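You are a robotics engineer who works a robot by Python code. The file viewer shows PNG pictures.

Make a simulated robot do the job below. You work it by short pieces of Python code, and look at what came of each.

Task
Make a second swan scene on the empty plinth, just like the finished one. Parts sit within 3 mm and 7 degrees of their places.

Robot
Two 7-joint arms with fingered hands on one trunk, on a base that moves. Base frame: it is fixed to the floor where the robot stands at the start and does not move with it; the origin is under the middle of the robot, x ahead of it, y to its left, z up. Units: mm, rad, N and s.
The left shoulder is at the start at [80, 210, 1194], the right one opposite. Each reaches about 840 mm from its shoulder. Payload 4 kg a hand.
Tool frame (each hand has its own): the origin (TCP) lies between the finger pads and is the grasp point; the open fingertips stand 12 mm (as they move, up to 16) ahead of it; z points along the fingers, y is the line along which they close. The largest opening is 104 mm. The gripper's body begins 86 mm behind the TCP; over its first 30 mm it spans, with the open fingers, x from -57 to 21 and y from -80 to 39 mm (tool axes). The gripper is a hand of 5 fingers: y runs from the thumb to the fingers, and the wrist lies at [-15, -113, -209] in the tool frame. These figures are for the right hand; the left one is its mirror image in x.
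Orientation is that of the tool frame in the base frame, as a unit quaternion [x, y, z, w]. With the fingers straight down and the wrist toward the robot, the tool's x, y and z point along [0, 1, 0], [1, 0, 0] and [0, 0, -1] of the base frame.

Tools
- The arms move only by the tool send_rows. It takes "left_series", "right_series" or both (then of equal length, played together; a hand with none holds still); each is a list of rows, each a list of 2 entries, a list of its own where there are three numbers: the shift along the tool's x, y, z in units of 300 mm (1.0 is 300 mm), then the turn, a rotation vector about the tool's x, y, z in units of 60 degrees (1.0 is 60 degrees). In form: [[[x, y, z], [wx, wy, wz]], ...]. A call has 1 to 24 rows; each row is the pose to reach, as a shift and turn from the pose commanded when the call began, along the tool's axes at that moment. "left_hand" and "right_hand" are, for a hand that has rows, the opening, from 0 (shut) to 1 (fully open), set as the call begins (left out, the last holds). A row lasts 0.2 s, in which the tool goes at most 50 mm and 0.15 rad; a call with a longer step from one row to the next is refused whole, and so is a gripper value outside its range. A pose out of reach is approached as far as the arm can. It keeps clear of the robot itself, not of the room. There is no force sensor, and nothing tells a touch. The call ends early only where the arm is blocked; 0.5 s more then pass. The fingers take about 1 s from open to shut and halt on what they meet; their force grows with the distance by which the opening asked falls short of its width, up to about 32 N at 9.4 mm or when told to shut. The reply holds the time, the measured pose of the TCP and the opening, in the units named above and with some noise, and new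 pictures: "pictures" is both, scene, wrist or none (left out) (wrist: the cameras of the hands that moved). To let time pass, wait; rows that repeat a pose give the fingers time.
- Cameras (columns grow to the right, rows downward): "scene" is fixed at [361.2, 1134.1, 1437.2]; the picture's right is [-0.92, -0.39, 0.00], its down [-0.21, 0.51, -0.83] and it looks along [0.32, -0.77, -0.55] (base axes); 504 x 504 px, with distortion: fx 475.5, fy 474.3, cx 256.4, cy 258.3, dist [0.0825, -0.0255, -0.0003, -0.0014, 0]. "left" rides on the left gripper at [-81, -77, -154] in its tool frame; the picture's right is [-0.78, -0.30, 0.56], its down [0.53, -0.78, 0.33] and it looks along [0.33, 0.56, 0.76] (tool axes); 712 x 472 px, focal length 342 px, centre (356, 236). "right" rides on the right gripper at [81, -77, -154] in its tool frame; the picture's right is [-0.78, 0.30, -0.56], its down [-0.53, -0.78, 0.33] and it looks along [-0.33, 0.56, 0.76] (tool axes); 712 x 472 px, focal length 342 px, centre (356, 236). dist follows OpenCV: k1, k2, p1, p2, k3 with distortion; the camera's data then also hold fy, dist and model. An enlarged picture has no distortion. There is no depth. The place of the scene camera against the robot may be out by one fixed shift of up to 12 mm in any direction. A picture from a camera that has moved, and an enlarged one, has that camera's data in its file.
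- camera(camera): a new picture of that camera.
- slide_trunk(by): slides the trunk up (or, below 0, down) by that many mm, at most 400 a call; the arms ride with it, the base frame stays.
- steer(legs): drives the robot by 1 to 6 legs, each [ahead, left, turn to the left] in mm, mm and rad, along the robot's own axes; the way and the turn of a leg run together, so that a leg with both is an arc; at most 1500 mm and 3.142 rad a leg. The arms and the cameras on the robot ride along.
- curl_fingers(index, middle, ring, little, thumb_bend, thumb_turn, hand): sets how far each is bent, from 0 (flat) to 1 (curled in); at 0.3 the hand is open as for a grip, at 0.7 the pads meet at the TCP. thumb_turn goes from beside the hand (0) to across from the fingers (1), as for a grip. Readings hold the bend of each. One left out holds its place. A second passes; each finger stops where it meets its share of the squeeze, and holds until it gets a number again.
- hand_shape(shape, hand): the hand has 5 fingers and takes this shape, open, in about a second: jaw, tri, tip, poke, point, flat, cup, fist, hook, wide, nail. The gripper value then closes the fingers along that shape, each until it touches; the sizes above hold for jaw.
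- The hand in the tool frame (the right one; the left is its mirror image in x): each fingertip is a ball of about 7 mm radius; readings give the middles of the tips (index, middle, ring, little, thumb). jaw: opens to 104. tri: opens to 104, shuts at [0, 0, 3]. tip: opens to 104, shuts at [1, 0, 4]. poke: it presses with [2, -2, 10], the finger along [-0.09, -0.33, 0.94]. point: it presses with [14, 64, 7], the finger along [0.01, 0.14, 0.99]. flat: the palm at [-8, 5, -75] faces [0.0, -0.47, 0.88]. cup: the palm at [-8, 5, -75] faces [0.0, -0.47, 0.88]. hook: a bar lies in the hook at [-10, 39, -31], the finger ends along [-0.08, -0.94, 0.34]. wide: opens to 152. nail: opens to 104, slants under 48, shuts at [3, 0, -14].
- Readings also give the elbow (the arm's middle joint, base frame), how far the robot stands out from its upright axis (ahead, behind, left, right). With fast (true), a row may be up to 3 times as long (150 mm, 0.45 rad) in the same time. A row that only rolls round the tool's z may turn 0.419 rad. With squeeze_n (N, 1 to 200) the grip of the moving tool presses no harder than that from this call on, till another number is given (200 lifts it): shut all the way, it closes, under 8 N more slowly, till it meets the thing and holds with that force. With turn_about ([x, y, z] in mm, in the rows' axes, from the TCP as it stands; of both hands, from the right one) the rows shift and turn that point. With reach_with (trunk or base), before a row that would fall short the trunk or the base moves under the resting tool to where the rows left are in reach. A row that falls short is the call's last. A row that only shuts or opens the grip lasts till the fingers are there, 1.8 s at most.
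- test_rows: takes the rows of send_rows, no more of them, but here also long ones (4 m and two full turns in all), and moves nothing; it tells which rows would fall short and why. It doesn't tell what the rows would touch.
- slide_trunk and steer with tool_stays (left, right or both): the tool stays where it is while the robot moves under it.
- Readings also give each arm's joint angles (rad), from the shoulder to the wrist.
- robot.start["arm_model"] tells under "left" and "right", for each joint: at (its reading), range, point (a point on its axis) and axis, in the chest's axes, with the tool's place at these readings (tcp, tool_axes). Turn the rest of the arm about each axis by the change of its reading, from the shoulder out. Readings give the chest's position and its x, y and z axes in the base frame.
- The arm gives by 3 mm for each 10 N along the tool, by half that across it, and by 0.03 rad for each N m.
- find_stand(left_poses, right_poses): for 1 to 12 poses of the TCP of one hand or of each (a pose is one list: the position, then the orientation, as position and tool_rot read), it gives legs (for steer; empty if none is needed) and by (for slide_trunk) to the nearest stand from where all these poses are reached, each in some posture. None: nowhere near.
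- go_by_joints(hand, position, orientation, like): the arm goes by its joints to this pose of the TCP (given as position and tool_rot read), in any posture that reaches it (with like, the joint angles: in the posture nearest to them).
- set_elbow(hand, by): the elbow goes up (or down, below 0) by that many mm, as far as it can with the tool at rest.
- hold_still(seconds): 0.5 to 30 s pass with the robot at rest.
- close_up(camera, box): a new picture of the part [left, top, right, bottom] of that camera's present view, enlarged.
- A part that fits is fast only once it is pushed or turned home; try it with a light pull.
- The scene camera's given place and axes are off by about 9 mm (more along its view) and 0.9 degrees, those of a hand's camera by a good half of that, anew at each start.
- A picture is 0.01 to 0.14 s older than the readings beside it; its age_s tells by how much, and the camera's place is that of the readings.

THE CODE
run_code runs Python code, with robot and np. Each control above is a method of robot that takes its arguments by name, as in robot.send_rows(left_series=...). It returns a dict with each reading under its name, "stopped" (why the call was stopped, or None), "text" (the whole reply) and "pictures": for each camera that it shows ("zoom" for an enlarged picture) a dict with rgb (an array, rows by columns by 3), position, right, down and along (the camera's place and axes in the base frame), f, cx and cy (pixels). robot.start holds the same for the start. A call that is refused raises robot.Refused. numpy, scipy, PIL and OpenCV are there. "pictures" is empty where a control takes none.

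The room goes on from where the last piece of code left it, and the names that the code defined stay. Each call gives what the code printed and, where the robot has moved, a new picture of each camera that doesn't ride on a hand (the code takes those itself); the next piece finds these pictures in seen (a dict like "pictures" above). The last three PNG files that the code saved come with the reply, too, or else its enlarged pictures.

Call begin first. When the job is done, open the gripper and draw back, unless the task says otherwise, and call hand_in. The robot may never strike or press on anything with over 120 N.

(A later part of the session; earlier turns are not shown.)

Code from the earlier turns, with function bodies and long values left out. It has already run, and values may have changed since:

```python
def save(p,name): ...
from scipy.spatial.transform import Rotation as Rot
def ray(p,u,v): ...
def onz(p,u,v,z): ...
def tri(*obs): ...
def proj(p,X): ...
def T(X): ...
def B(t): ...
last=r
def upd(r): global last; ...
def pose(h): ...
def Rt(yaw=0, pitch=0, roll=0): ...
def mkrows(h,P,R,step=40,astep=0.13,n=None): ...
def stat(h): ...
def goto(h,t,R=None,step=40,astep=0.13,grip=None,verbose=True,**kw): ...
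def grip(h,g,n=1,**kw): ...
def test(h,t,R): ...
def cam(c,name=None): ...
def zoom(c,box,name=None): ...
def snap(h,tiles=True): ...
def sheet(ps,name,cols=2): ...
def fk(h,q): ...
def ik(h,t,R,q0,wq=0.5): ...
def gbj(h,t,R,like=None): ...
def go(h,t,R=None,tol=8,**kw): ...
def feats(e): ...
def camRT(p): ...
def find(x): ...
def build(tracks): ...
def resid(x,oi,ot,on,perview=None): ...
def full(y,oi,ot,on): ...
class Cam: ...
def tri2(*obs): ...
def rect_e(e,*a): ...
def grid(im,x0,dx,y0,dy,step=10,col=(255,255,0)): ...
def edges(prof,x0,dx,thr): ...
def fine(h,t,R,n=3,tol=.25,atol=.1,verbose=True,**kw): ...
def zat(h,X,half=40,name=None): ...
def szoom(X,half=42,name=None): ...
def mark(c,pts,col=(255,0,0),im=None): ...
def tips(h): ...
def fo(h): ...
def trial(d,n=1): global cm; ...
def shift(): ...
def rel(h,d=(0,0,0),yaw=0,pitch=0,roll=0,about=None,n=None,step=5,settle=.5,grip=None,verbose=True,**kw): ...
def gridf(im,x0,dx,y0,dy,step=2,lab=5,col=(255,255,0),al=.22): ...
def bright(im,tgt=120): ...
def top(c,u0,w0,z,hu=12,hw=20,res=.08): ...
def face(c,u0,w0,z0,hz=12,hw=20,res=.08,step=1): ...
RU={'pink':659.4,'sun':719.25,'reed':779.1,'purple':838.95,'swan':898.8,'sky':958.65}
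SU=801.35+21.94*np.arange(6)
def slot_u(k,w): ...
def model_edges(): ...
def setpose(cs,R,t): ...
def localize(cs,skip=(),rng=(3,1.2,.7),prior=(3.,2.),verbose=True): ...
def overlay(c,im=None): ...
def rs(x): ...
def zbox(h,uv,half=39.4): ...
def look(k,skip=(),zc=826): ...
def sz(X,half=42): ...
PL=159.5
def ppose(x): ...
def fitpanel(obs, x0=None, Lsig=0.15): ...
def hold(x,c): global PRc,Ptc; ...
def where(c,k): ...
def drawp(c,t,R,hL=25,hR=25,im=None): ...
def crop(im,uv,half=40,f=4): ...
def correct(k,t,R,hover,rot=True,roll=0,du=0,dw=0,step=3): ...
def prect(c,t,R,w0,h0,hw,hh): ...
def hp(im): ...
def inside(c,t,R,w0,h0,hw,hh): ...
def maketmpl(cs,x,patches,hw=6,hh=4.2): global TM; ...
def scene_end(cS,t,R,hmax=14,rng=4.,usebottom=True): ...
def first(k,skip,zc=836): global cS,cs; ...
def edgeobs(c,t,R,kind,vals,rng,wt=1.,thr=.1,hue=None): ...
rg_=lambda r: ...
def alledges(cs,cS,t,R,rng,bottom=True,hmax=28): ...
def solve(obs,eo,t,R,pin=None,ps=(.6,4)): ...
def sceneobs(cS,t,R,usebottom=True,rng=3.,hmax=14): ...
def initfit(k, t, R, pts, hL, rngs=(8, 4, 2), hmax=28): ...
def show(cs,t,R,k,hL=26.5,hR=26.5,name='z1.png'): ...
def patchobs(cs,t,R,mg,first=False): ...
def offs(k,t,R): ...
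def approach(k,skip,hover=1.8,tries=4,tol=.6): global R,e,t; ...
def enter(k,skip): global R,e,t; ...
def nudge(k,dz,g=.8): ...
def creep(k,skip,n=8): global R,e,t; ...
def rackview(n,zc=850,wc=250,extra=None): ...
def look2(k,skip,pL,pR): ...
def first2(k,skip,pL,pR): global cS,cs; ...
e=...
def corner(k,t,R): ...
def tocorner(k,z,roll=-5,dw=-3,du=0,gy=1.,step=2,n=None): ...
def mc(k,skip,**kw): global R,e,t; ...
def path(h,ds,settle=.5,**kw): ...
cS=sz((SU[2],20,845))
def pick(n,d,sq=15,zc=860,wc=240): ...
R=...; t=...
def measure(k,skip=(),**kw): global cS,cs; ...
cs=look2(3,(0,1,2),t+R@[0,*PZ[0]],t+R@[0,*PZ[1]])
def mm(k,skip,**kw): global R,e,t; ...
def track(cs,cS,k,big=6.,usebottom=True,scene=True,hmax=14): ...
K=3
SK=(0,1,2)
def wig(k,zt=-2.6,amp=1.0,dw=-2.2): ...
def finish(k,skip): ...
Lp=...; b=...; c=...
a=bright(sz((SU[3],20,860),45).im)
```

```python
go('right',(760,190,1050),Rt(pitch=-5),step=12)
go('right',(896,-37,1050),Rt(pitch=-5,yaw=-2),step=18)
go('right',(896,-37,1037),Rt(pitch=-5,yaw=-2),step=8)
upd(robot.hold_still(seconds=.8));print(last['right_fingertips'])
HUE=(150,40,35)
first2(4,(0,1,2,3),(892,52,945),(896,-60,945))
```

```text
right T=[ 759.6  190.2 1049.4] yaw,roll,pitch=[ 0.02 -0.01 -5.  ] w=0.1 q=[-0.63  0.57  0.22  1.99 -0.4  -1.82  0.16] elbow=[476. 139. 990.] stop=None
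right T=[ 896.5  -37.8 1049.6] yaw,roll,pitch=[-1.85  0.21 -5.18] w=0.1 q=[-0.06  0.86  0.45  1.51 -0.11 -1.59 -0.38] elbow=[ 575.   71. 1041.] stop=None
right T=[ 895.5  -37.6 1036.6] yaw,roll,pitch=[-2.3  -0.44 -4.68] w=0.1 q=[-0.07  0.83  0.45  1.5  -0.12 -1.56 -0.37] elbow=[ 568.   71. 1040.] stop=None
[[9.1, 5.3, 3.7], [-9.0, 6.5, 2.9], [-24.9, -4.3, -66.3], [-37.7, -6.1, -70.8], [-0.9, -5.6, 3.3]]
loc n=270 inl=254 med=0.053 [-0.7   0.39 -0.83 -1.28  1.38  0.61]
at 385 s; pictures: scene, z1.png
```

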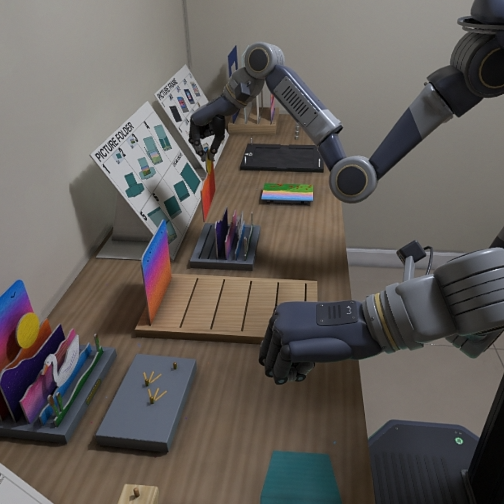

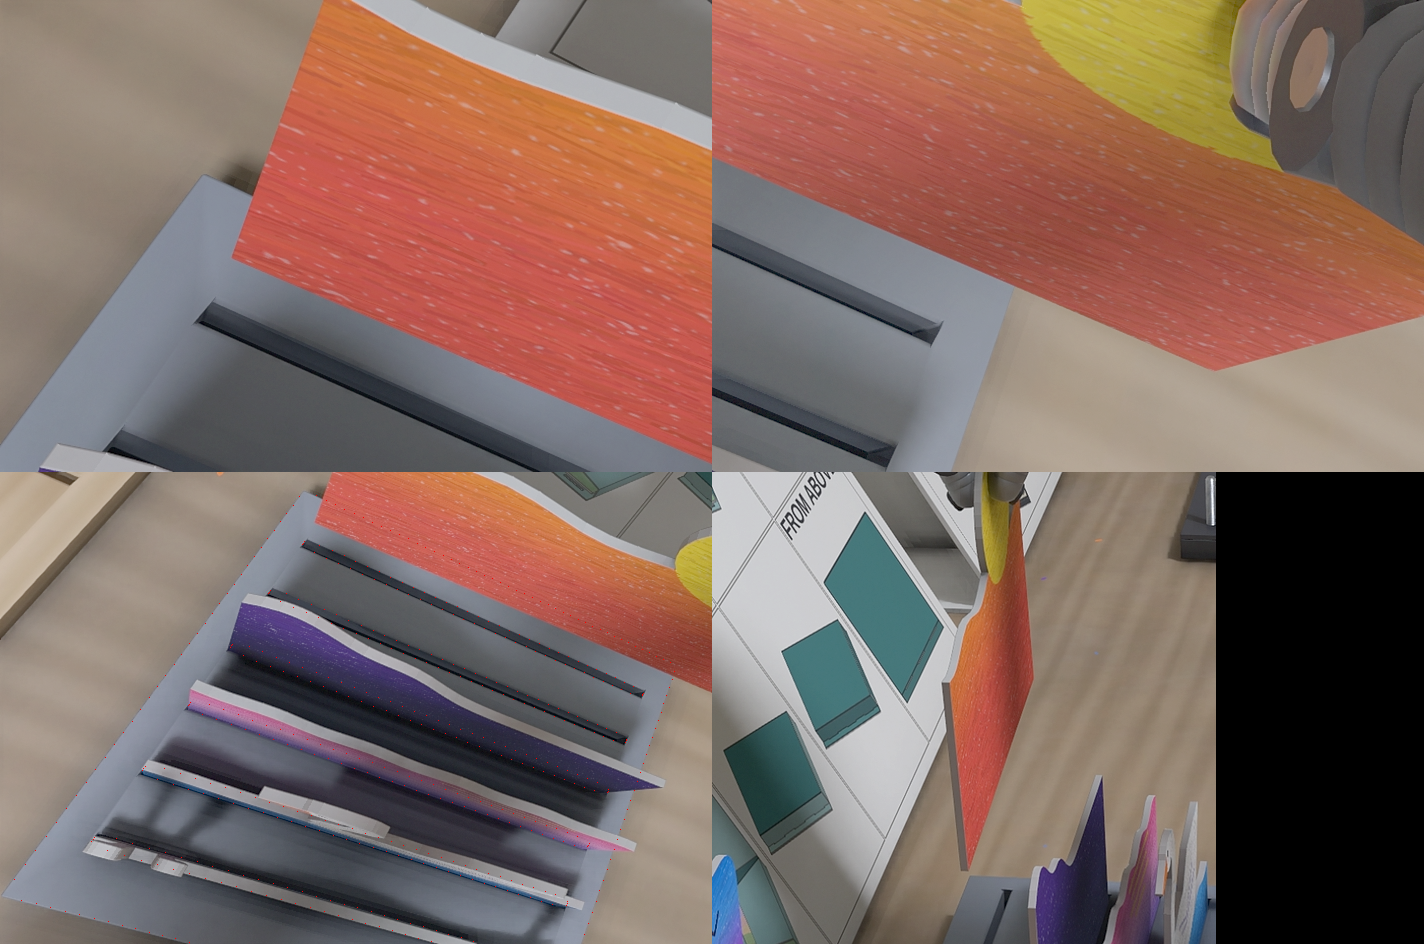

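```python
x=fitpanel([(cs[0],232,258,1,0,-1),(cs[1],502,371,-1,0,-1),(cS,258,398,1,0,-1),(cS,238,211,1,'hL',-1),(cS,322,208,-1,0,-1),(cs[0],323,0,1,'hx',-1)],x0=[892,-13,922,0,0,0])
R,t=ppose(x)
ob=[(cS,np.array([-1.5,PL/2,0]),np.array([258,398.]),(1,1)),(cS,np.array([-1.5,PL/2,x[7]]),np.array([238,211.]),(1,.3)),(cs[0],np.array([-1.5,PL/2,0]),np.array([232,258.]),(.3,.3))]
for rg in (4,2):
    eo=alledges(cs,cS,t,R,rg,hmax=60);t,R,s=solve(ob,eo,t,R,ps=(5,5))
print(len(eo),np.median(np.abs(s.fun)),s.fun[:6])
x=np.r_[t,Rot.from_matrix(R).as_euler('ZXY',degrees=True)]
PZ=[(PL/2-22,30),(-45,28)]
cs=look2(4,(0,1,2,3),t+R@[0,*PZ[0]],t+R@[0,*PZ[1]])
maketmpl(cs,x,[(0,72,8),(0,72,28),(0,72,48),(0,72,66),(0,57,28),(0,57,48),(0,57,66),(0,42,48),(0,42,66),(1,-72,8),(1,-72,28),(1,-72,42),(1,-55,28),(1,-55,45),(1,-38,28),(1,-38,45),(1,-20,28),(1,-20,45),(1,-20,60)],hw=6,hh=6)
K=4;SK=(0,1,2,3)
t,R,e=where(cs[0],K)
tocorner(K,96,roll=-3.5,du=5,dw=-2,gy=.9,n=6);mm(K,SK,scene=False)
tocorner(K,55,roll=-3.5,du=4,dw=-2,gy=.8,step=5);mm(K,SK,scene=False)
tocorner(K,18,roll=-3.5,du=2,dw=-2,gy=.8,step=5);mm(K,SK)
show(cs,t,R,K,78,78)
```

```text
panel u,w,z,yaw,roll,pitch,L [893.9  -16.22 921.6    0.99  -1.77   0.54 159.63  77.75  76.37] ['hL', 'hx'] 
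 sd [0.11 0.09 0.26 0.06 0.09 0.25 0.14 0.51 0.79] 
 res [ 0.   0.7 -1.5 -0.2 -1.8  0.3  0.3 -0.  -0.4 -3.2  0.3  0.1  0.9]
91 0.07773158995518131 [-1.616 -0.697 -0.188 -0.341 -0.335 -0.067]
loc n=262 inl=246 med=0.052 [-0.8   0.33 -0.83 -1.24  1.38  0.62]
templates 19
off: duL 3.19 duR 6.14 dw -2.62 zL 97.63 zR 102.59 | yaw 0.98 roll -1.78 pitch 0.72
right T=[ 894.5  -31.  1039. ] yaw,roll,pitch=[-3.01 -1.91 -5.57] w=0.1 q=[-0.09  0.81  0.43  1.53 -0.15 -1.55 -0.34] elbow=[ 567.   72. 1034.] stop=None
loc n=243 inl=229 med=0.044 [-0.88  0.74 -0.49 -0.22 -0.18 -0.28]
np 19 edges 74 slip [-0.05 -0.04  0.06] [ 0.06 -0.01  0.03] med 0.04 off: duL 5.04 duR 5.61 dw -0.96 zL 97.54 zR 106.68 | yaw 0.12 roll -3.29 pitch -0.09
   corner [ 5.04 -2.1  97.54] [[9.1, 5.3, 3.7], [-9.0, 6.5, 2.9]] [-0.9, -5.6, 3.3] 387.3
right T=[892.7 -31.1 997.5] yaw,roll,pitch=[-3.01 -1.91 -5.57] w=0.1 q=[-0.1   0.71  0.45  1.52 -0.11 -1.44 -0.34] elbow=[ 542.   78. 1014.] stop=None
loc n=180 inl=164 med=0.043 [-0.23  0.5  -0.84  0.14 -1.54  0.43]
np 19 edges 74 slip [ 0.01 -0.1  -0.05] [ 0.02 -0.   -0.12] med 0.07 off: duL 3.67 duR 3.95 dw -0.50 zL 55.41 zR 64.26 | yaw 0.02 roll -3.18 pitch -0.07
   corner [ 3.67 -1.62 55.41] [[9.1, 5.3, 3.7], [-9.0, 6.5, 2.9]] [-0.9, -5.6, 3.3] 390.0
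right T=[892.8 -33.4 959.1] yaw,roll,pitch=[-3.12 -2.3  -5.44] w=0.1 q=[-0.11  0.64  0.46  1.49 -0.09 -1.34 -0.34] elbow=[ 523.   76. 1001.] stop=None
loc n=81 inl=80 med=0.025 [ 0.94 -0.61 -0.67  1.46  0.27  0.09]
np 18 edges 50 slip [ 0.09  0.03 -0.12] [-0.05  0.02  0.03] med 0.06 off: duL 6.11 duR 6.52 dw -2.76 zL 16.82 zR 27.43 | yaw 0.07 roll -3.81 pitch -0.12
   corner [ 6.11 -3.93 16.82] [[9.1, 5.3, 3.7], [-9.0, 6.5, 2.9]] [-0.9, -5.6, 3.3] 392.5
at 392 s; pictures: scene, z1.png
```

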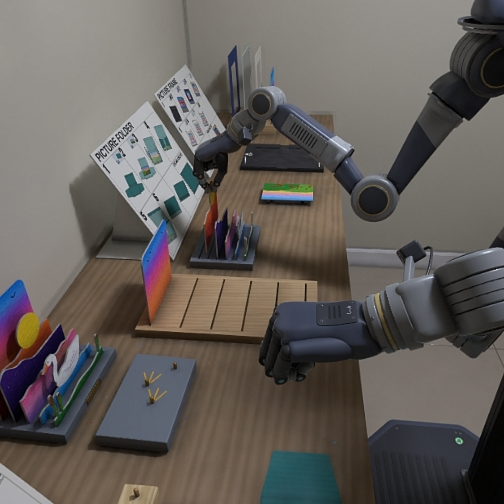

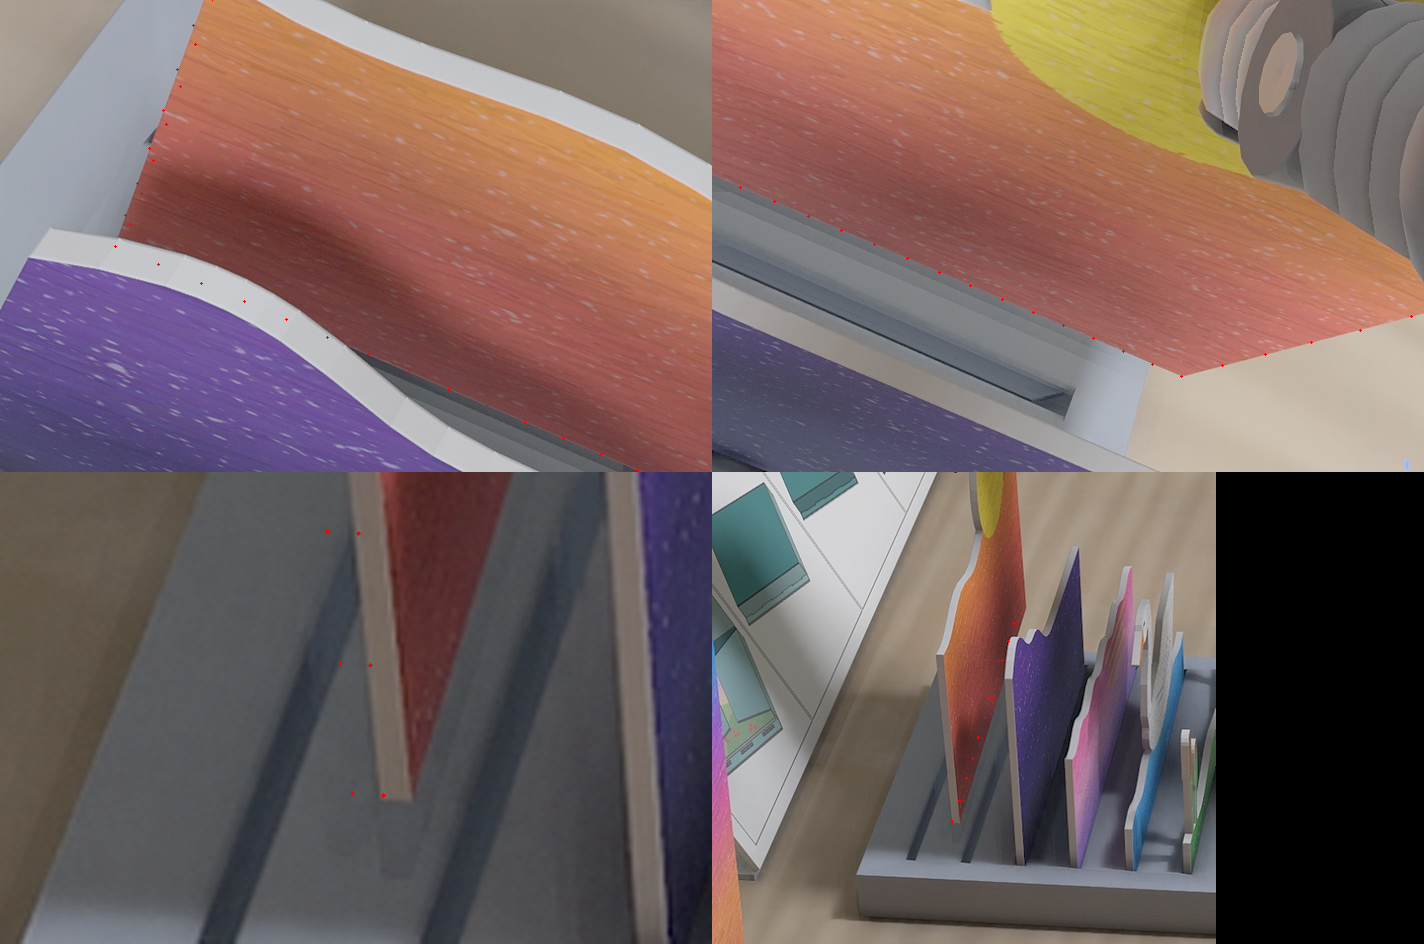

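```python
def mm(k,skip,scene=True,usebottom=True,hmax=14,**kw):
    global t,R,e
    t,R,e=measure(k,skip,scene=False,usebottom=False,**kw)
    if scene:
        tot=np.zeros(3)
        for rg in (5,2):
            n,hm,hb,s_=scene_end(cS,t,R,usebottom=usebottom,rng=rg,hmax=hmax)
            d=R@np.array([n,0,hb if usebottom else 0]);tot+=d;t=t+d
        setpose(cs,cs[0].R,cs[0].t+tot);print('   scene shift',tot.round(2),'q %.2f'%s_,end=' ');t,R,e=where(cs[0],k)
    print('   corner',np.round(corner(k,t,R)[1:],2),last['right_fingertips'][:2],last['right_fingertips'][4],last['t'])
mm(K,SK)
tocorner(K,4,roll=-3.5,du=0,dw=-1.8,gy=.8,step=4);mm(K,SK)
show(cs,t,R,K,78,78)
```

```text
loc n=106 inl=85 med=0.043 [-0.36 -0.54 -1.84 -1.2   0.57 -0.03]
np 18 edges 17 slip [-0.01 -0.01  0.03] [ 0.01  0.01 -0.  ] med 0.01 off: duL 3.05 duR 3.47 dw -2.72 zL 16.62 zR 27.36 | yaw 0.07 roll -3.86 pitch -0.03
   scene shift [ 0.2  -0.03 -0.4 ] q 0.31 off: duL 3.25 duR 3.67 dw -2.74 zL 16.22 zR 26.97 | yaw 0.07 roll -3.86 pitch -0.03
   corner [ 3.25 -3.92 16.22] [[9.1, 5.3, 3.7], [-9.0, 6.5, 2.9]] [-0.9, -5.6, 3.3] 392.5
right T=[888.  -29.4 946.9] yaw,roll,pitch=[-2.94 -1.87 -5.24] w=0.1 q=[-0.12  0.6   0.46  1.49 -0.07 -1.32 -0.33] elbow=[514.  72. 994.] stop=None
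loc n=65 inl=65 med=0.028 [-1.82  2.23 -6.05  0.54  0.51 -1.14]
np 16 edges 9 slip [-0.04 -0.15  0.02] [-0.02  0.01  0.22] med 0.00 off: duL -1.49 duR -0.33 dw 0.78 zL 4.24 zR 13.99 | yaw 0.34 roll -3.51 pitch 0.17
   scene shift [-0.   -0.01 -0.1 ] q 0.31 off: duL -1.49 duR -0.33 dw 0.78 zL 4.14 zR 13.89 | yaw 0.34 roll -3.51 pitch 0.17
   corner [-1.49 -0.37  4.14] [[9.1, 5.3, 3.7], [-9.0, 6.5, 2.9]] [-1.1, -7.4, 2.9] 394.2
at 394 s; pictures: scene, z1.png
```

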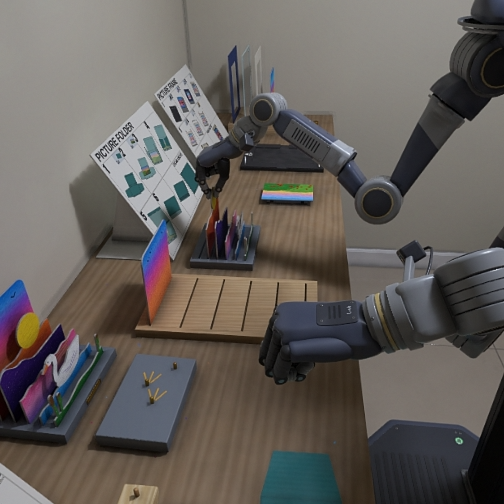

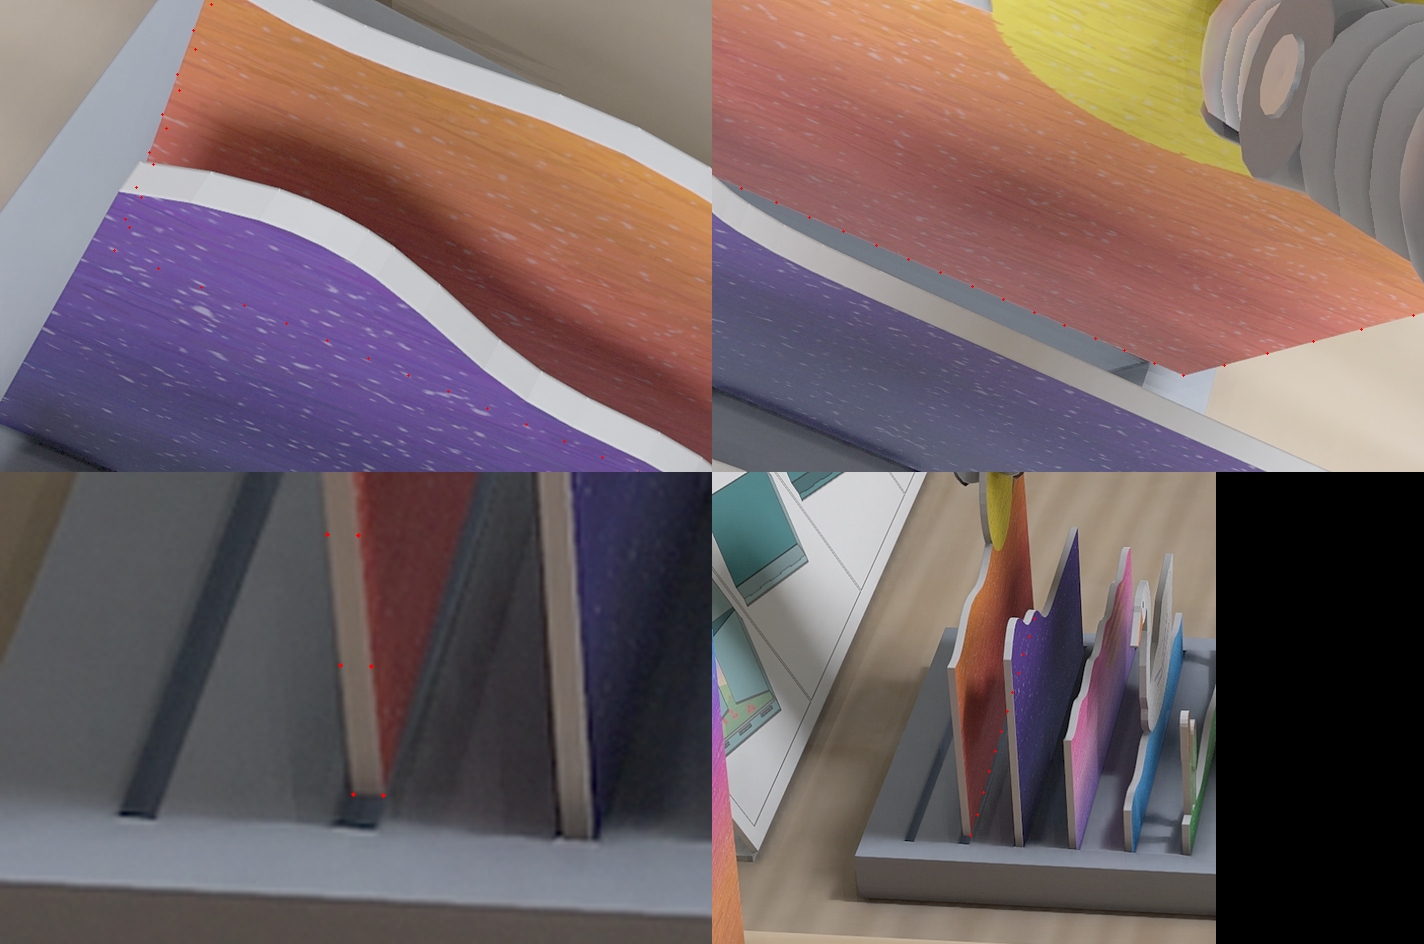

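```python
def finish(k,skip):
    o=offs(k,t,R)
    if o[3]>-1.4 or abs(o[0])>1: print('corner not in');return False
    Lp,a,b,c=corner(k,t,R)
    rel('right',(0,-1.-b,-5.5-c),yaw=-.6*e[0],about=Lp,step=1);mm(k,skip,usebottom=False,hmax=22)
    o=offs(k,t,R)
    if not(o[3]<-4 and abs(o[1])<3): print('check');return False
    for i in range(2):
        Lp,a,b,c=corner(k,t,R)
        if b<-1.3: rel('right',(0,-.5-b,0),step=1);mm(k,skip,usebottom=False,hmax=22)
    Lp,a,b,c=corner(k,t,R)
    if b<-1.3: print('too far right');return False
    rel('right',(0,0,-7-c),roll=-e[1]*.9,about=Lp,n=8);mm(k,skip,usebottom=False,hmax=24)
    o=offs(k,t,R);return max(o[3],o[4])<-3
wig(K,dw=-1.8);mm(K,SK,usebottom=False,hmax=18)
print(finish(K,SK))
show(cs,t,R,K,78,78)
```

```text
right T=[890.2 -30.3 939.7] yaw,roll,pitch=[-2.94 -1.87 -5.24] w=0.1 q=[-0.11  0.6   0.46  1.48 -0.07 -1.29 -0.34] elbow=[513.  74. 996.] stop=None
loc n=59 inl=58 med=0.029 [-0.95 -0.1  -2.08 -0.57 -0.11 -0.15]
np 14 edges 9 slip [-0.    0.03 -0.05] [-0.03  0.01  0.11] med 0.00 off: duL 0.04 duR 1.53 dw -0.64 zL -2.20 zR 7.17 | yaw 0.46 roll -3.37 pitch 0.21
   scene shift [ 0.2  0.  -0. ] q 0.27 off: duL 0.24 duR 1.73 dw -0.64 zL -2.20 zR 7.17 | yaw 0.46 roll -3.37 pitch 0.21
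   corner [ 0.24 -1.78 -2.2 ] [[8.1, 4.5, 4.1], [-9.0, 6.5, 2.9]] [-1.1, -7.4, 2.9] 396.5
right T=[889.1 -31.6 936.5] yaw,roll,pitch=[-3.51 -1.85 -5.25] w=0.1 q=[-0.12  0.59  0.46  1.48 -0.08 -1.29 -0.32] elbow=[514.  76. 994.] stop=None
loc n=53 inl=53 med=0.023 [ 0.97  0.13 -1.17 -0.55 -0.32  0.49]
np 14 edges 9 slip [-0.08  0.01  0.07] [-0.01 -0.07  0.01] med 0.00 off: duL -0.26 duR -0.23 dw -0.63 zL -5.08 zR 4.38 | yaw -0.07 roll -3.40 pitch 0.05
   scene shift [ 0.3 -0.  -0. ] q 0.23 off: duL 0.04 duR 0.07 dw -0.63 zL -5.08 zR 4.37 | yaw -0.07 roll -3.40 pitch 0.05
   corner [ 0.04 -1.77 -5.08] [[8.1, 4.5, 4.1], [-9.0, 6.5, 2.9]] [-1.1, -7.4, 2.9] 398.0
right T=[890.4 -29.  936.1] yaw,roll,pitch=[-3.67 -1.93 -5.32] w=0.1 q=[-0.14  0.59  0.49  1.48 -0.08 -1.28 -0.33] elbow=[515.  78. 993.] stop=None
loc n=56 inl=56 med=0.029 [-0.23  1.05 -1.66 -0.1   1.55 -0.62]
np 14 edges 9 slip [-0.11 -0.22  0.04] [-0.08 -0.08  0.3 ] med 0.01 off: duL -0.37 duR 0.46 dw -0.07 zL -5.24 zR 4.67 | yaw 0.22 roll -3.56 pitch 0.01
   scene shift [ 0.2  0.  -0. ] q 0.23 off: duL -0.17 duR 0.66 dw -0.07 zL -5.24 zR 4.67 | yaw 0.22 roll -3.56 pitch 0.01
   corner [-0.17 -1.22 -5.24] [[8.1, 4.5, 4.1], [-9.0, 6.5, 2.9]] [-1.1, -7.4, 2.9] 399.3
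right T=[891.3 -35.1 929.7] yaw,roll,pitch=[-3.53  1.2  -5.04] w=0.1 q=[-0.11  0.6   0.52  1.45 -0.02 -1.28 -0.36] elbow=[515.  75. 995.] stop=None
loc n=67 inl=67 med=0.028 [ 0.14  0.    0.54 -0.69  0.6   0.41]
np 13 edges 7 slip [ 0.02 -0.03 -0.05] [-0.25  0.15 -0.04] med 0.00 off: duL -0.71 duR 0.14 dw -0.50 zL -7.18 zR -5.67 | yaw 0.23 roll -0.54 pitch 0.07
   scene shift [ 0.5  0.  -0. ] q 0.29 off: duL -0.21 duR 0.64 dw -0.49 zL -7.18 zR -5.67 | yaw 0.23 roll -0.54 pitch 0.07
   corner [-0.21 -1.5  -7.18] [[8.1, 4.5, 4.1], [-9.0, 6.5, 2.9]] [-1.1, -7.4, 2.9] 401.6
True
at 402 s; pictures: scene, z1.png
```

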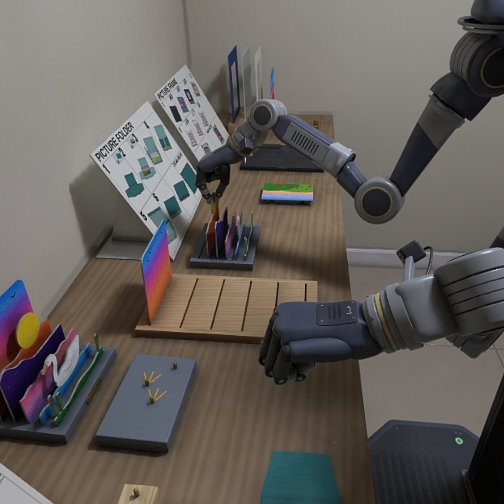

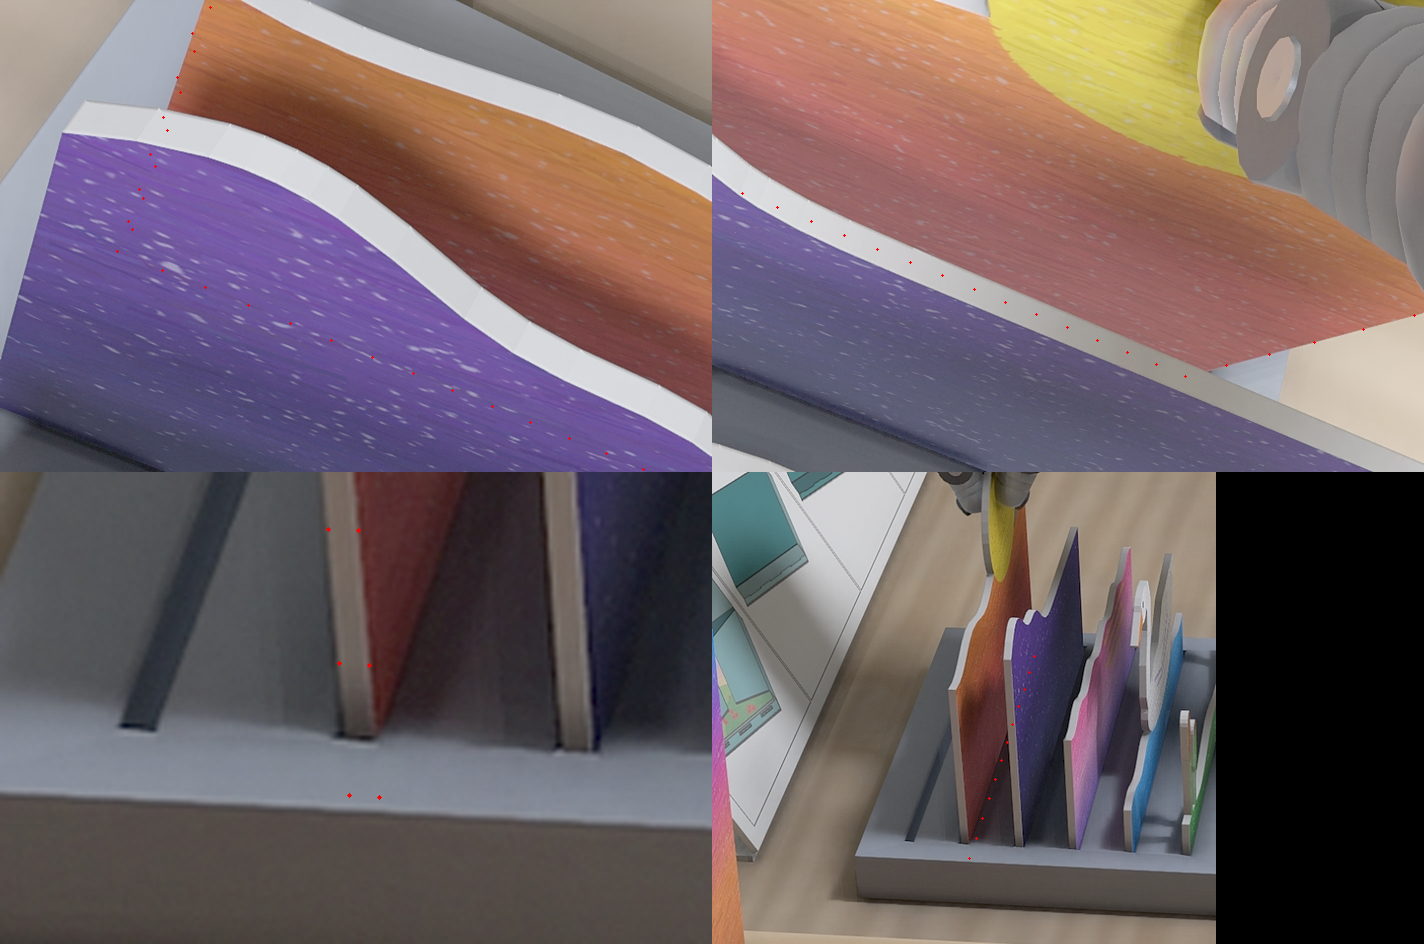

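```python
rel('right',(0,0,-6.2),roll=.3,step=1.3);mm(K,SK,usebottom=False,hmax=28)
grip('right',0.12,n=4);upd(robot.hold_still(seconds=.5));print(last['right_fingertips'])
rel('right',(0,0,45),step=5)
a=bright(sz((SU[4],20,870),45).im)
go('right',(892,-30,1025),Rt(pitch=-5),step=20)
go('right',(RU['sky']+1.2,225,1025),Rt(pitch=-5),step=25)
go('right',(RU['sky']+1.2,225,1000),Rt(pitch=-5),step=10)
upd(robot.hold_still(seconds=.8));print(stat('right'))
rackview('sky',zc=920,wc=230,extra=a)
```

```text
right T=[890.7 -36.2 922.9] yaw,roll,pitch=[-3.53  1.18 -5.2 ] w=0.1 q=[-0.11  0.59  0.52  1.44 -0.02 -1.26 -0.36] elbow=[511.  75. 996.] stop=None
loc n=77 inl=76 med=0.028 [-0.13  0.8   1.94 -0.3   0.07  0.81]
np 12 edges 5 slip [ 0.06 -0.04  0.19] [0.56 0.17 0.02] med 0.01 off: duL -0.83 duR 0.10 dw 0.27 zL -11.55 zR -11.68 | yaw 0.25 roll 0.05 pitch 0.28
   scene shift [ 0.6  0.  -0. ] q 0.30 off: duL -0.23 duR 0.70 dw 0.27 zL -11.55 zR -11.68 | yaw 0.25 roll 0.05 pitch 0.28
   corner [ -0.23  -0.73 -11.55] [[8.1, 4.5, 4.1], [-9.0, 6.5, 2.9]] [-1.1, -7.4, 2.9] 403.4
[[7.9, 12.7, 4.1], [-8.3, 13.1, 3.9], [-24.9, -6.1, -55.1], [-36.4, -8.9, -62.4], [-0.4, -13.6, 2.5]]
right T=[889.2 -38.1 968. ] yaw,roll,pitch=[-3.53  1.2  -5.04] w=11.0 q=[-0.09  0.66  0.5   1.5  -0.05 -1.39 -0.35] elbow=[ 530.   74. 1006.] stop=None
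right T=[ 891.3  -28.4 1025.3] yaw,roll,pitch=[-0.13  0.25 -4.96] w=11.0 q=[-0.07  0.78  0.45  1.52 -0.07 -1.55 -0.39] elbow=[ 562.   71. 1029.] stop=None
right T=[ 961.4  226.2 1025.7] yaw,roll,pitch=[ 0.17 -0.2  -5.13] w=11.0 q=[-0.46  0.99  0.25  1.08 -0.38 -1.32  0.19] elbow=[ 576.  158. 1074.] stop=None
right T=[ 959.4  224.6 1001.4] yaw,roll,pitch=[-0.13  0.25 -4.96] w=11.0 q=[-0.46  0.93  0.26  1.08 -0.38 -1.27  0.21] elbow=[ 564.  155. 1063.] stop=None
right T=[ 959.5  224.5 1001.5] yaw,roll,pitch=[-0.13  0.25 -4.96] w=11.0 q=[-0.46  0.93  0.26  1.08 -0.38 -1.27  0.21] elbow=[ 564.  155. 1063.] stop=None
at 415 s; pictures: scene, z1.png
```

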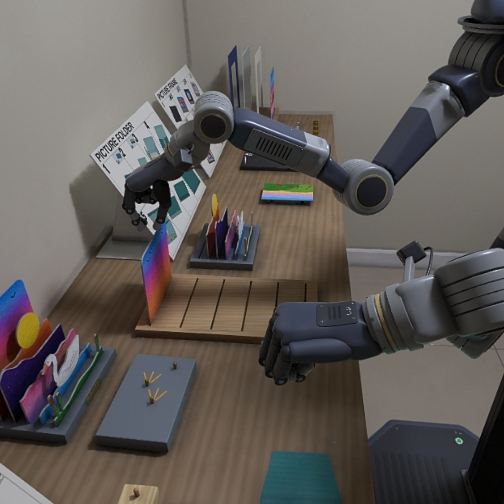

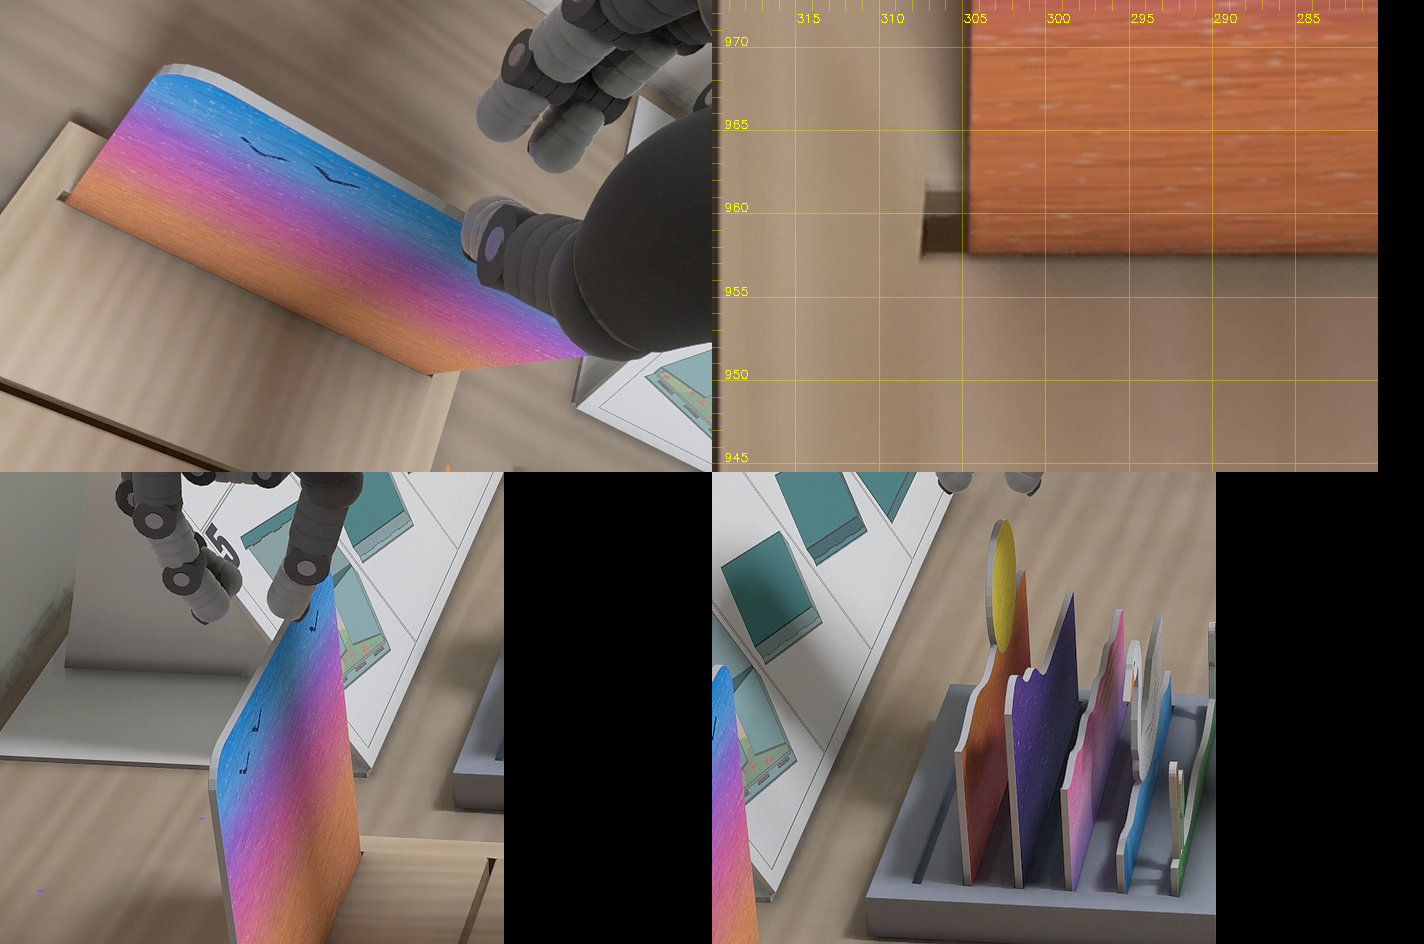

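```python
pick('sky',(.7,0,-43),zc=925,wc=230)
```

```text
right T=[959.7 225.4 956. ] yaw,roll,pitch=[-0.13  0.25 -4.96] w=11.0 q=[-0.46  0.87  0.26  1.04 -0.37 -1.17  0.24] elbow=[ 553.  151. 1044.] stop=None
[[972.747 233.234 953.047]
 [973.09  217.032 953.21 ]
 [946.388 224.998 952.333]]
right T=[959.8 225.1 955.8] yaw,roll,pitch=[-0.39  0.19 -4.86] w=0.0 q=[-0.46  0.87  0.26  1.04 -0.37 -1.17  0.24] elbow=[ 553.  151. 1044.] stop=None [[10.4, 5.2, 5.4], [-9.5, 5.6, 3.2], [-23.8, -6.1, -64.9], [-36.2, -6.1, -69.1], [1.2, -6.9, 3.0]]
right T=[959.7 224.4 968.2] yaw,roll,pitch=[-0.14  0.18 -4.86] w=0.0 q=[-0.46  0.88  0.26  1.05 -0.37 -1.2   0.23] elbow=[ 558.  149. 1054.] stop=None
[[7.2, 5.3, 4.9], [-9.5, 5.6, 3.2], [-24.9, -5.1, -65.6], [-36.8, -4.8, -70.6], [0.0, -6.9, 2.7]]
right T=[960.5 223.1 983.1] yaw,roll,pitch=[-0.14  0.18 -4.86] w=0.0 q=[-0.47  0.91  0.28  1.07 -0.39 -1.23  0.21] elbow=[ 560.  156. 1055.] stop=None
[[7.2, 5.3, 4.9], [-7.6, 7.4, 3.8], [-24.9, -5.1, -65.6], [-36.8, -4.8, -70.6], [0.0, -6.9, 2.7]]
at 424 s; pictures: scene, z2.png, z1.png
```

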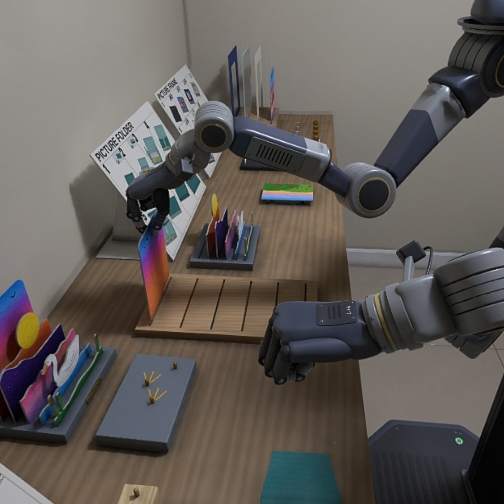

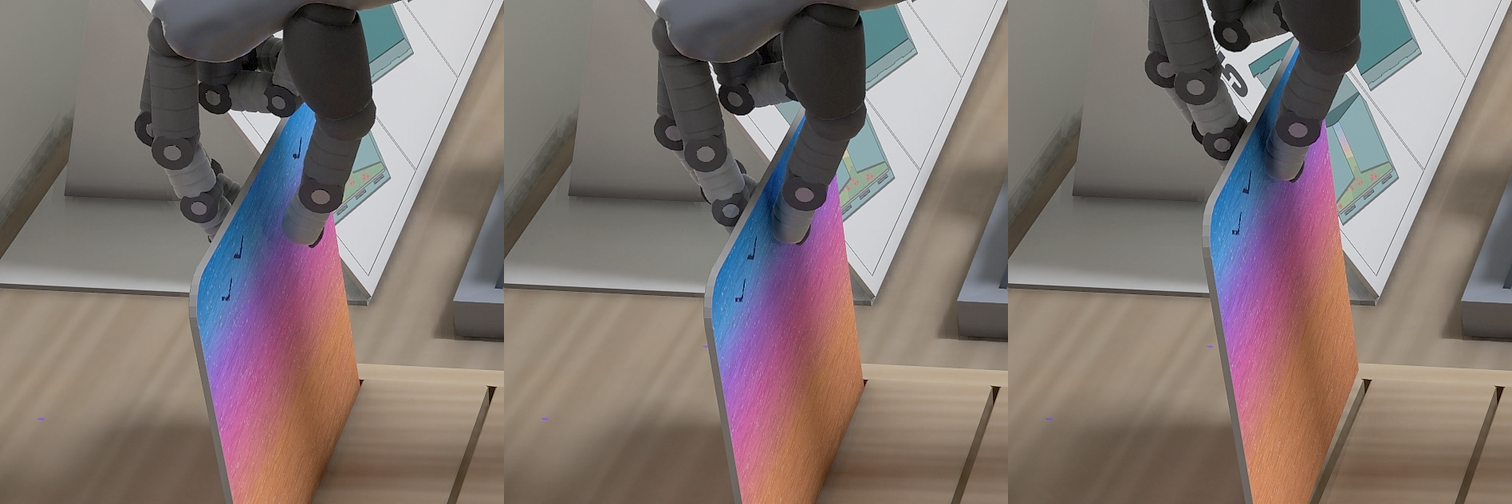

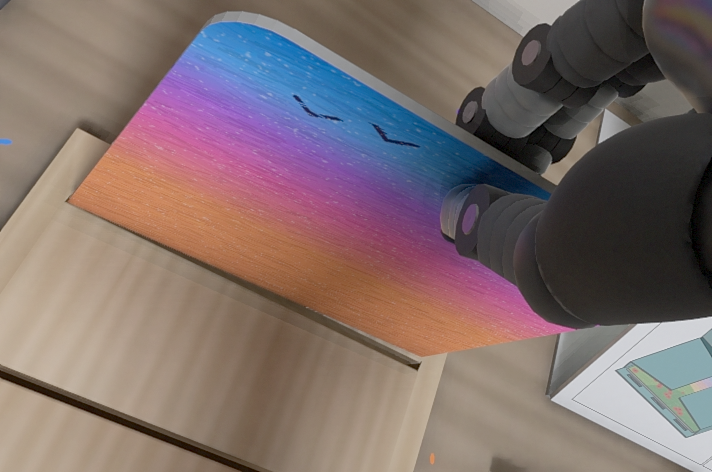

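```python
go('right',(940,222,1040),Rt(pitch=-5),step=12)
go('right',(925,200,1093),Rt(pitch=-5),step=12)
go('right',(922,-13,1093),Rt(pitch=-5,yaw=-2),step=16)
go('right',(922,-13,1050),Rt(pitch=-5,yaw=-2),step=8)
upd(robot.hold_still(seconds=.8));print(last['right_fingertips'])
HUE=(190,95,45)
first2(5,(0,1,2,3,4),(920,45,935),(922,-55,935))
```

```text
right T=[ 937.9  221.6 1039. ] yaw,roll,pitch=[-0.14  0.18 -4.86] w=0.0 q=[-0.49  0.95  0.27  1.22 -0.39 -1.41  0.17] elbow=[ 564.  163. 1064.] stop=None
right T=[ 924.7  201.4 1093.2] yaw,roll,pitch=[ 0.33 -0.23 -5.29] w=0.0 q=[-0.46  1.02  0.26  1.31 -0.39 -1.56  0.09] elbow=[ 580.  162. 1083.] stop=None
right T=[ 921.9  -13.  1094.9] yaw,roll,pitch=[-2.29 -0.25 -5.12] w=0.0 q=[-0.09  1.01  0.42  1.4  -0.2  -1.62 -0.31] elbow=[ 606.   77. 1076.] stop=None
right T=[ 921.6  -12.2 1048.3] yaw,roll,pitch=[-1.69  0.25 -4.86] w=0.0 q=[-0.1   0.9   0.44  1.4  -0.16 -1.53 -0.32] elbow=[ 584.   82. 1053.] stop=None
[[7.8, 5.1, 3.8], [-7.1, 6.7, 3.2], [-24.9, -5.1, -65.6], [-36.8, -4.8, -70.6], [0.2, -7.6, 2.2]]
loc n=168 inl=163 med=0.068 [ 0.95 -0.47  0.83 -0.01  0.32  0.31]
at 433 s; pictures: scene, z1.png
```

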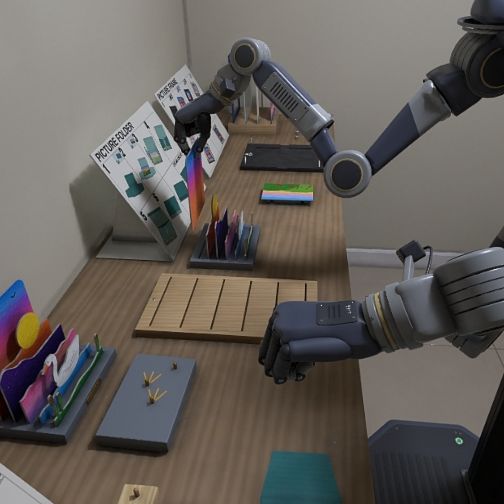

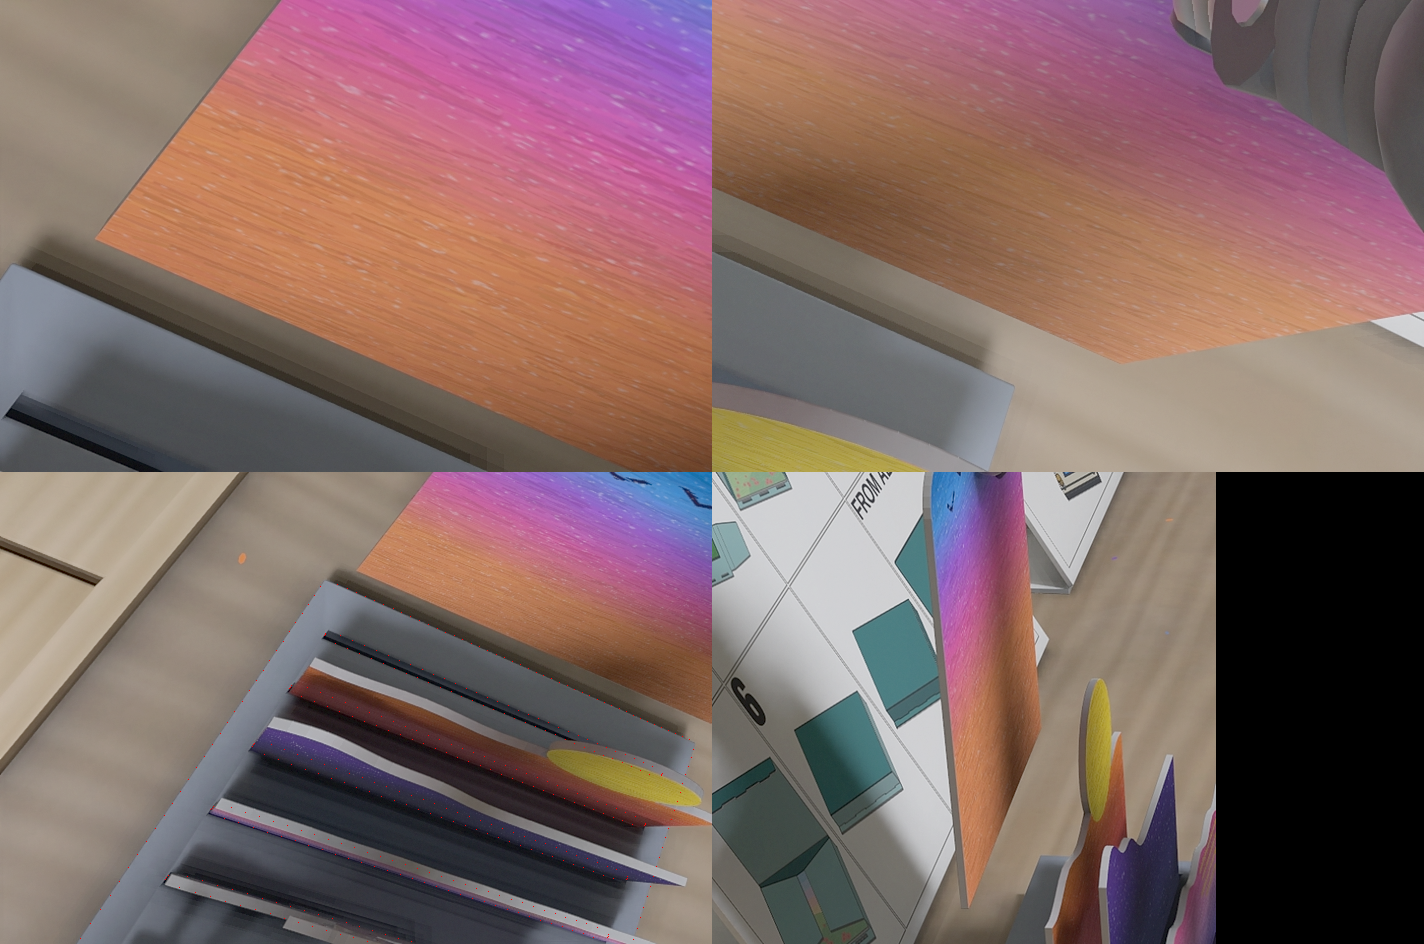

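```python
x=fitpanel([(cs[0],95,238,1,0,-1),(cs[1],410,363,-1,0,-1),(cS,257,437,1,0,-1),(cS,220,40,1,'hL',-1),(cS,329,253,-1,0,-1),(cs[0],283,0,1,'hx',-1)],x0=[920,-13,897,0,0,0])
R,t=ppose(x)
ob=[(cS,np.array([-1.5,PL/2,0]),np.array([257,437.]),(1,1)),(cS,np.array([-1.5,PL/2,x[7]]),np.array([220,40.]),(1,.3)),(cs[0],np.array([-1.5,PL/2,0]),np.array([95,238.]),(.3,.3))]
for rg in (4,2):
    eo=alledges(cs,cS,t,R,rg,hmax=50);t,R,s=solve(ob,eo,t,R,ps=(5,5))
print(len(eo),np.median(np.abs(s.fun)),s.fun[:6])
x=np.r_[t,Rot.from_matrix(R).as_euler('ZXY',degrees=True)]
PZ=[(PL/2-25,55),(-40,55)]
cs=look2(5,(0,1,2,3,4),t+R@[0,*PZ[0]],t+R@[0,*PZ[1]])
maketmpl(cs,x,[(0,72,10),(0,72,35),(0,72,60),(0,72,85),(0,72,108),(0,55,35),(0,55,60),(0,55,85),(0,55,108),(0,38,60),(0,38,85),(1,-70,10),(1,-70,35),(1,-70,58),(1,-52,35),(1,-52,60),(1,-34,60),(1,-34,80),(1,-16,60),(1,-16,85),(1,0,60),(1,0,85)],hw=6,hh=8)
K=5;SK=(0,1,2,3,4)
t,R,e=where(cs[0],K)
tocorner(K,70,roll=-3,du=6,dw=-2,gy=.9,n=6);mm(K,SK,scene=False)
tocorner(K,16,roll=-3,du=3,dw=-2,gy=.8,step=5);mm(K,SK)
show(cs,t,R,K,78,78)
```

```text
panel u,w,z,yaw,roll,pitch,L [921.19  -9.03 895.81   1.23   1.08   0.22 159.66 156.68  98.23] ['hL', 'hx'] 
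 sd [0.12 0.11 0.3  0.07 0.08 0.15 0.14 0.53 0.7 ] 
 res [ 1.2  0.9 -1.1 -0.4 -0.1 -1.9  0.2 -0.   0.1  0.5 -0.6 -0.4  1.1]
91 0.09081867200455918 [-0.091 -1.836  0.384  0.084  0.064  0.234]
loc n=152 inl=150 med=0.052 [ 0.96 -0.2   0.41 -0.04  0.49  0.27]
templates 21
off: duL 8.27 duR 11.72 dw 4.56 zL 75.33 zR 72.57 | yaw 1.16 roll 1.00 pitch 0.18
right T=[ 918.7   -7.1 1048.2] yaw,roll,pitch=[-2.78 -3.85 -5.32] w=0.0 q=[-0.13  0.88  0.4   1.44 -0.22 -1.52 -0.3 ] elbow=[ 576.   84. 1049.] stop=None
loc n=151 inl=145 med=0.040 [ 2.48 -0.29 -0.55 -0.31  0.22  0.91]
np 21 edges 18 slip [-0.21  0.4  -0.24] [-1.35  0.61  0.94] med 0.04 off: duL 3.37 duR 6.80 dw -4.97 zL 67.62 zR 79.74 | yaw 1.16 roll -4.36 pitch 0.63
   corner [ 3.37 -6.22 67.62] [[8.4, 5.2, 4.8], [-7.1, 6.7, 3.2]] [0.2, -7.6, 2.2] 435.3
right T=[914.9  -5.8 994.5] yaw,roll,pitch=[-3.69 -2.13 -5.63] w=0.0 q=[-0.15  0.75  0.43  1.44 -0.17 -1.39 -0.26] elbow=[ 549.   87. 1022.] stop=None
loc n=72 inl=72 med=0.019 [ 1.28 -0.37  0.41  1.16  0.04 -0.14]
np 20 edges 15 slip [-0.31  0.19  0.05] [ 1.07 -0.07  1.33] med 0.14 off: duL 3.45 duR 7.71 dw 3.18 zL 17.31 zR 21.92 | yaw 1.45 roll -1.66 pitch 0.06
   scene shift [-5.3  -0.08  1.8 ] q 0.29 off: duL -1.85 duR 2.41 dw 3.10 zL 19.11 zR 23.73 | yaw 1.45 roll -1.66 pitch 0.06
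   corner [-1.85  2.04 19.11] [[10.1, 3.8, 5.3], [-7.1, 6.7, 3.2]] [0.2, -7.6, 2.2] 438.4
at 438 s; pictures: scene, z1.png
```

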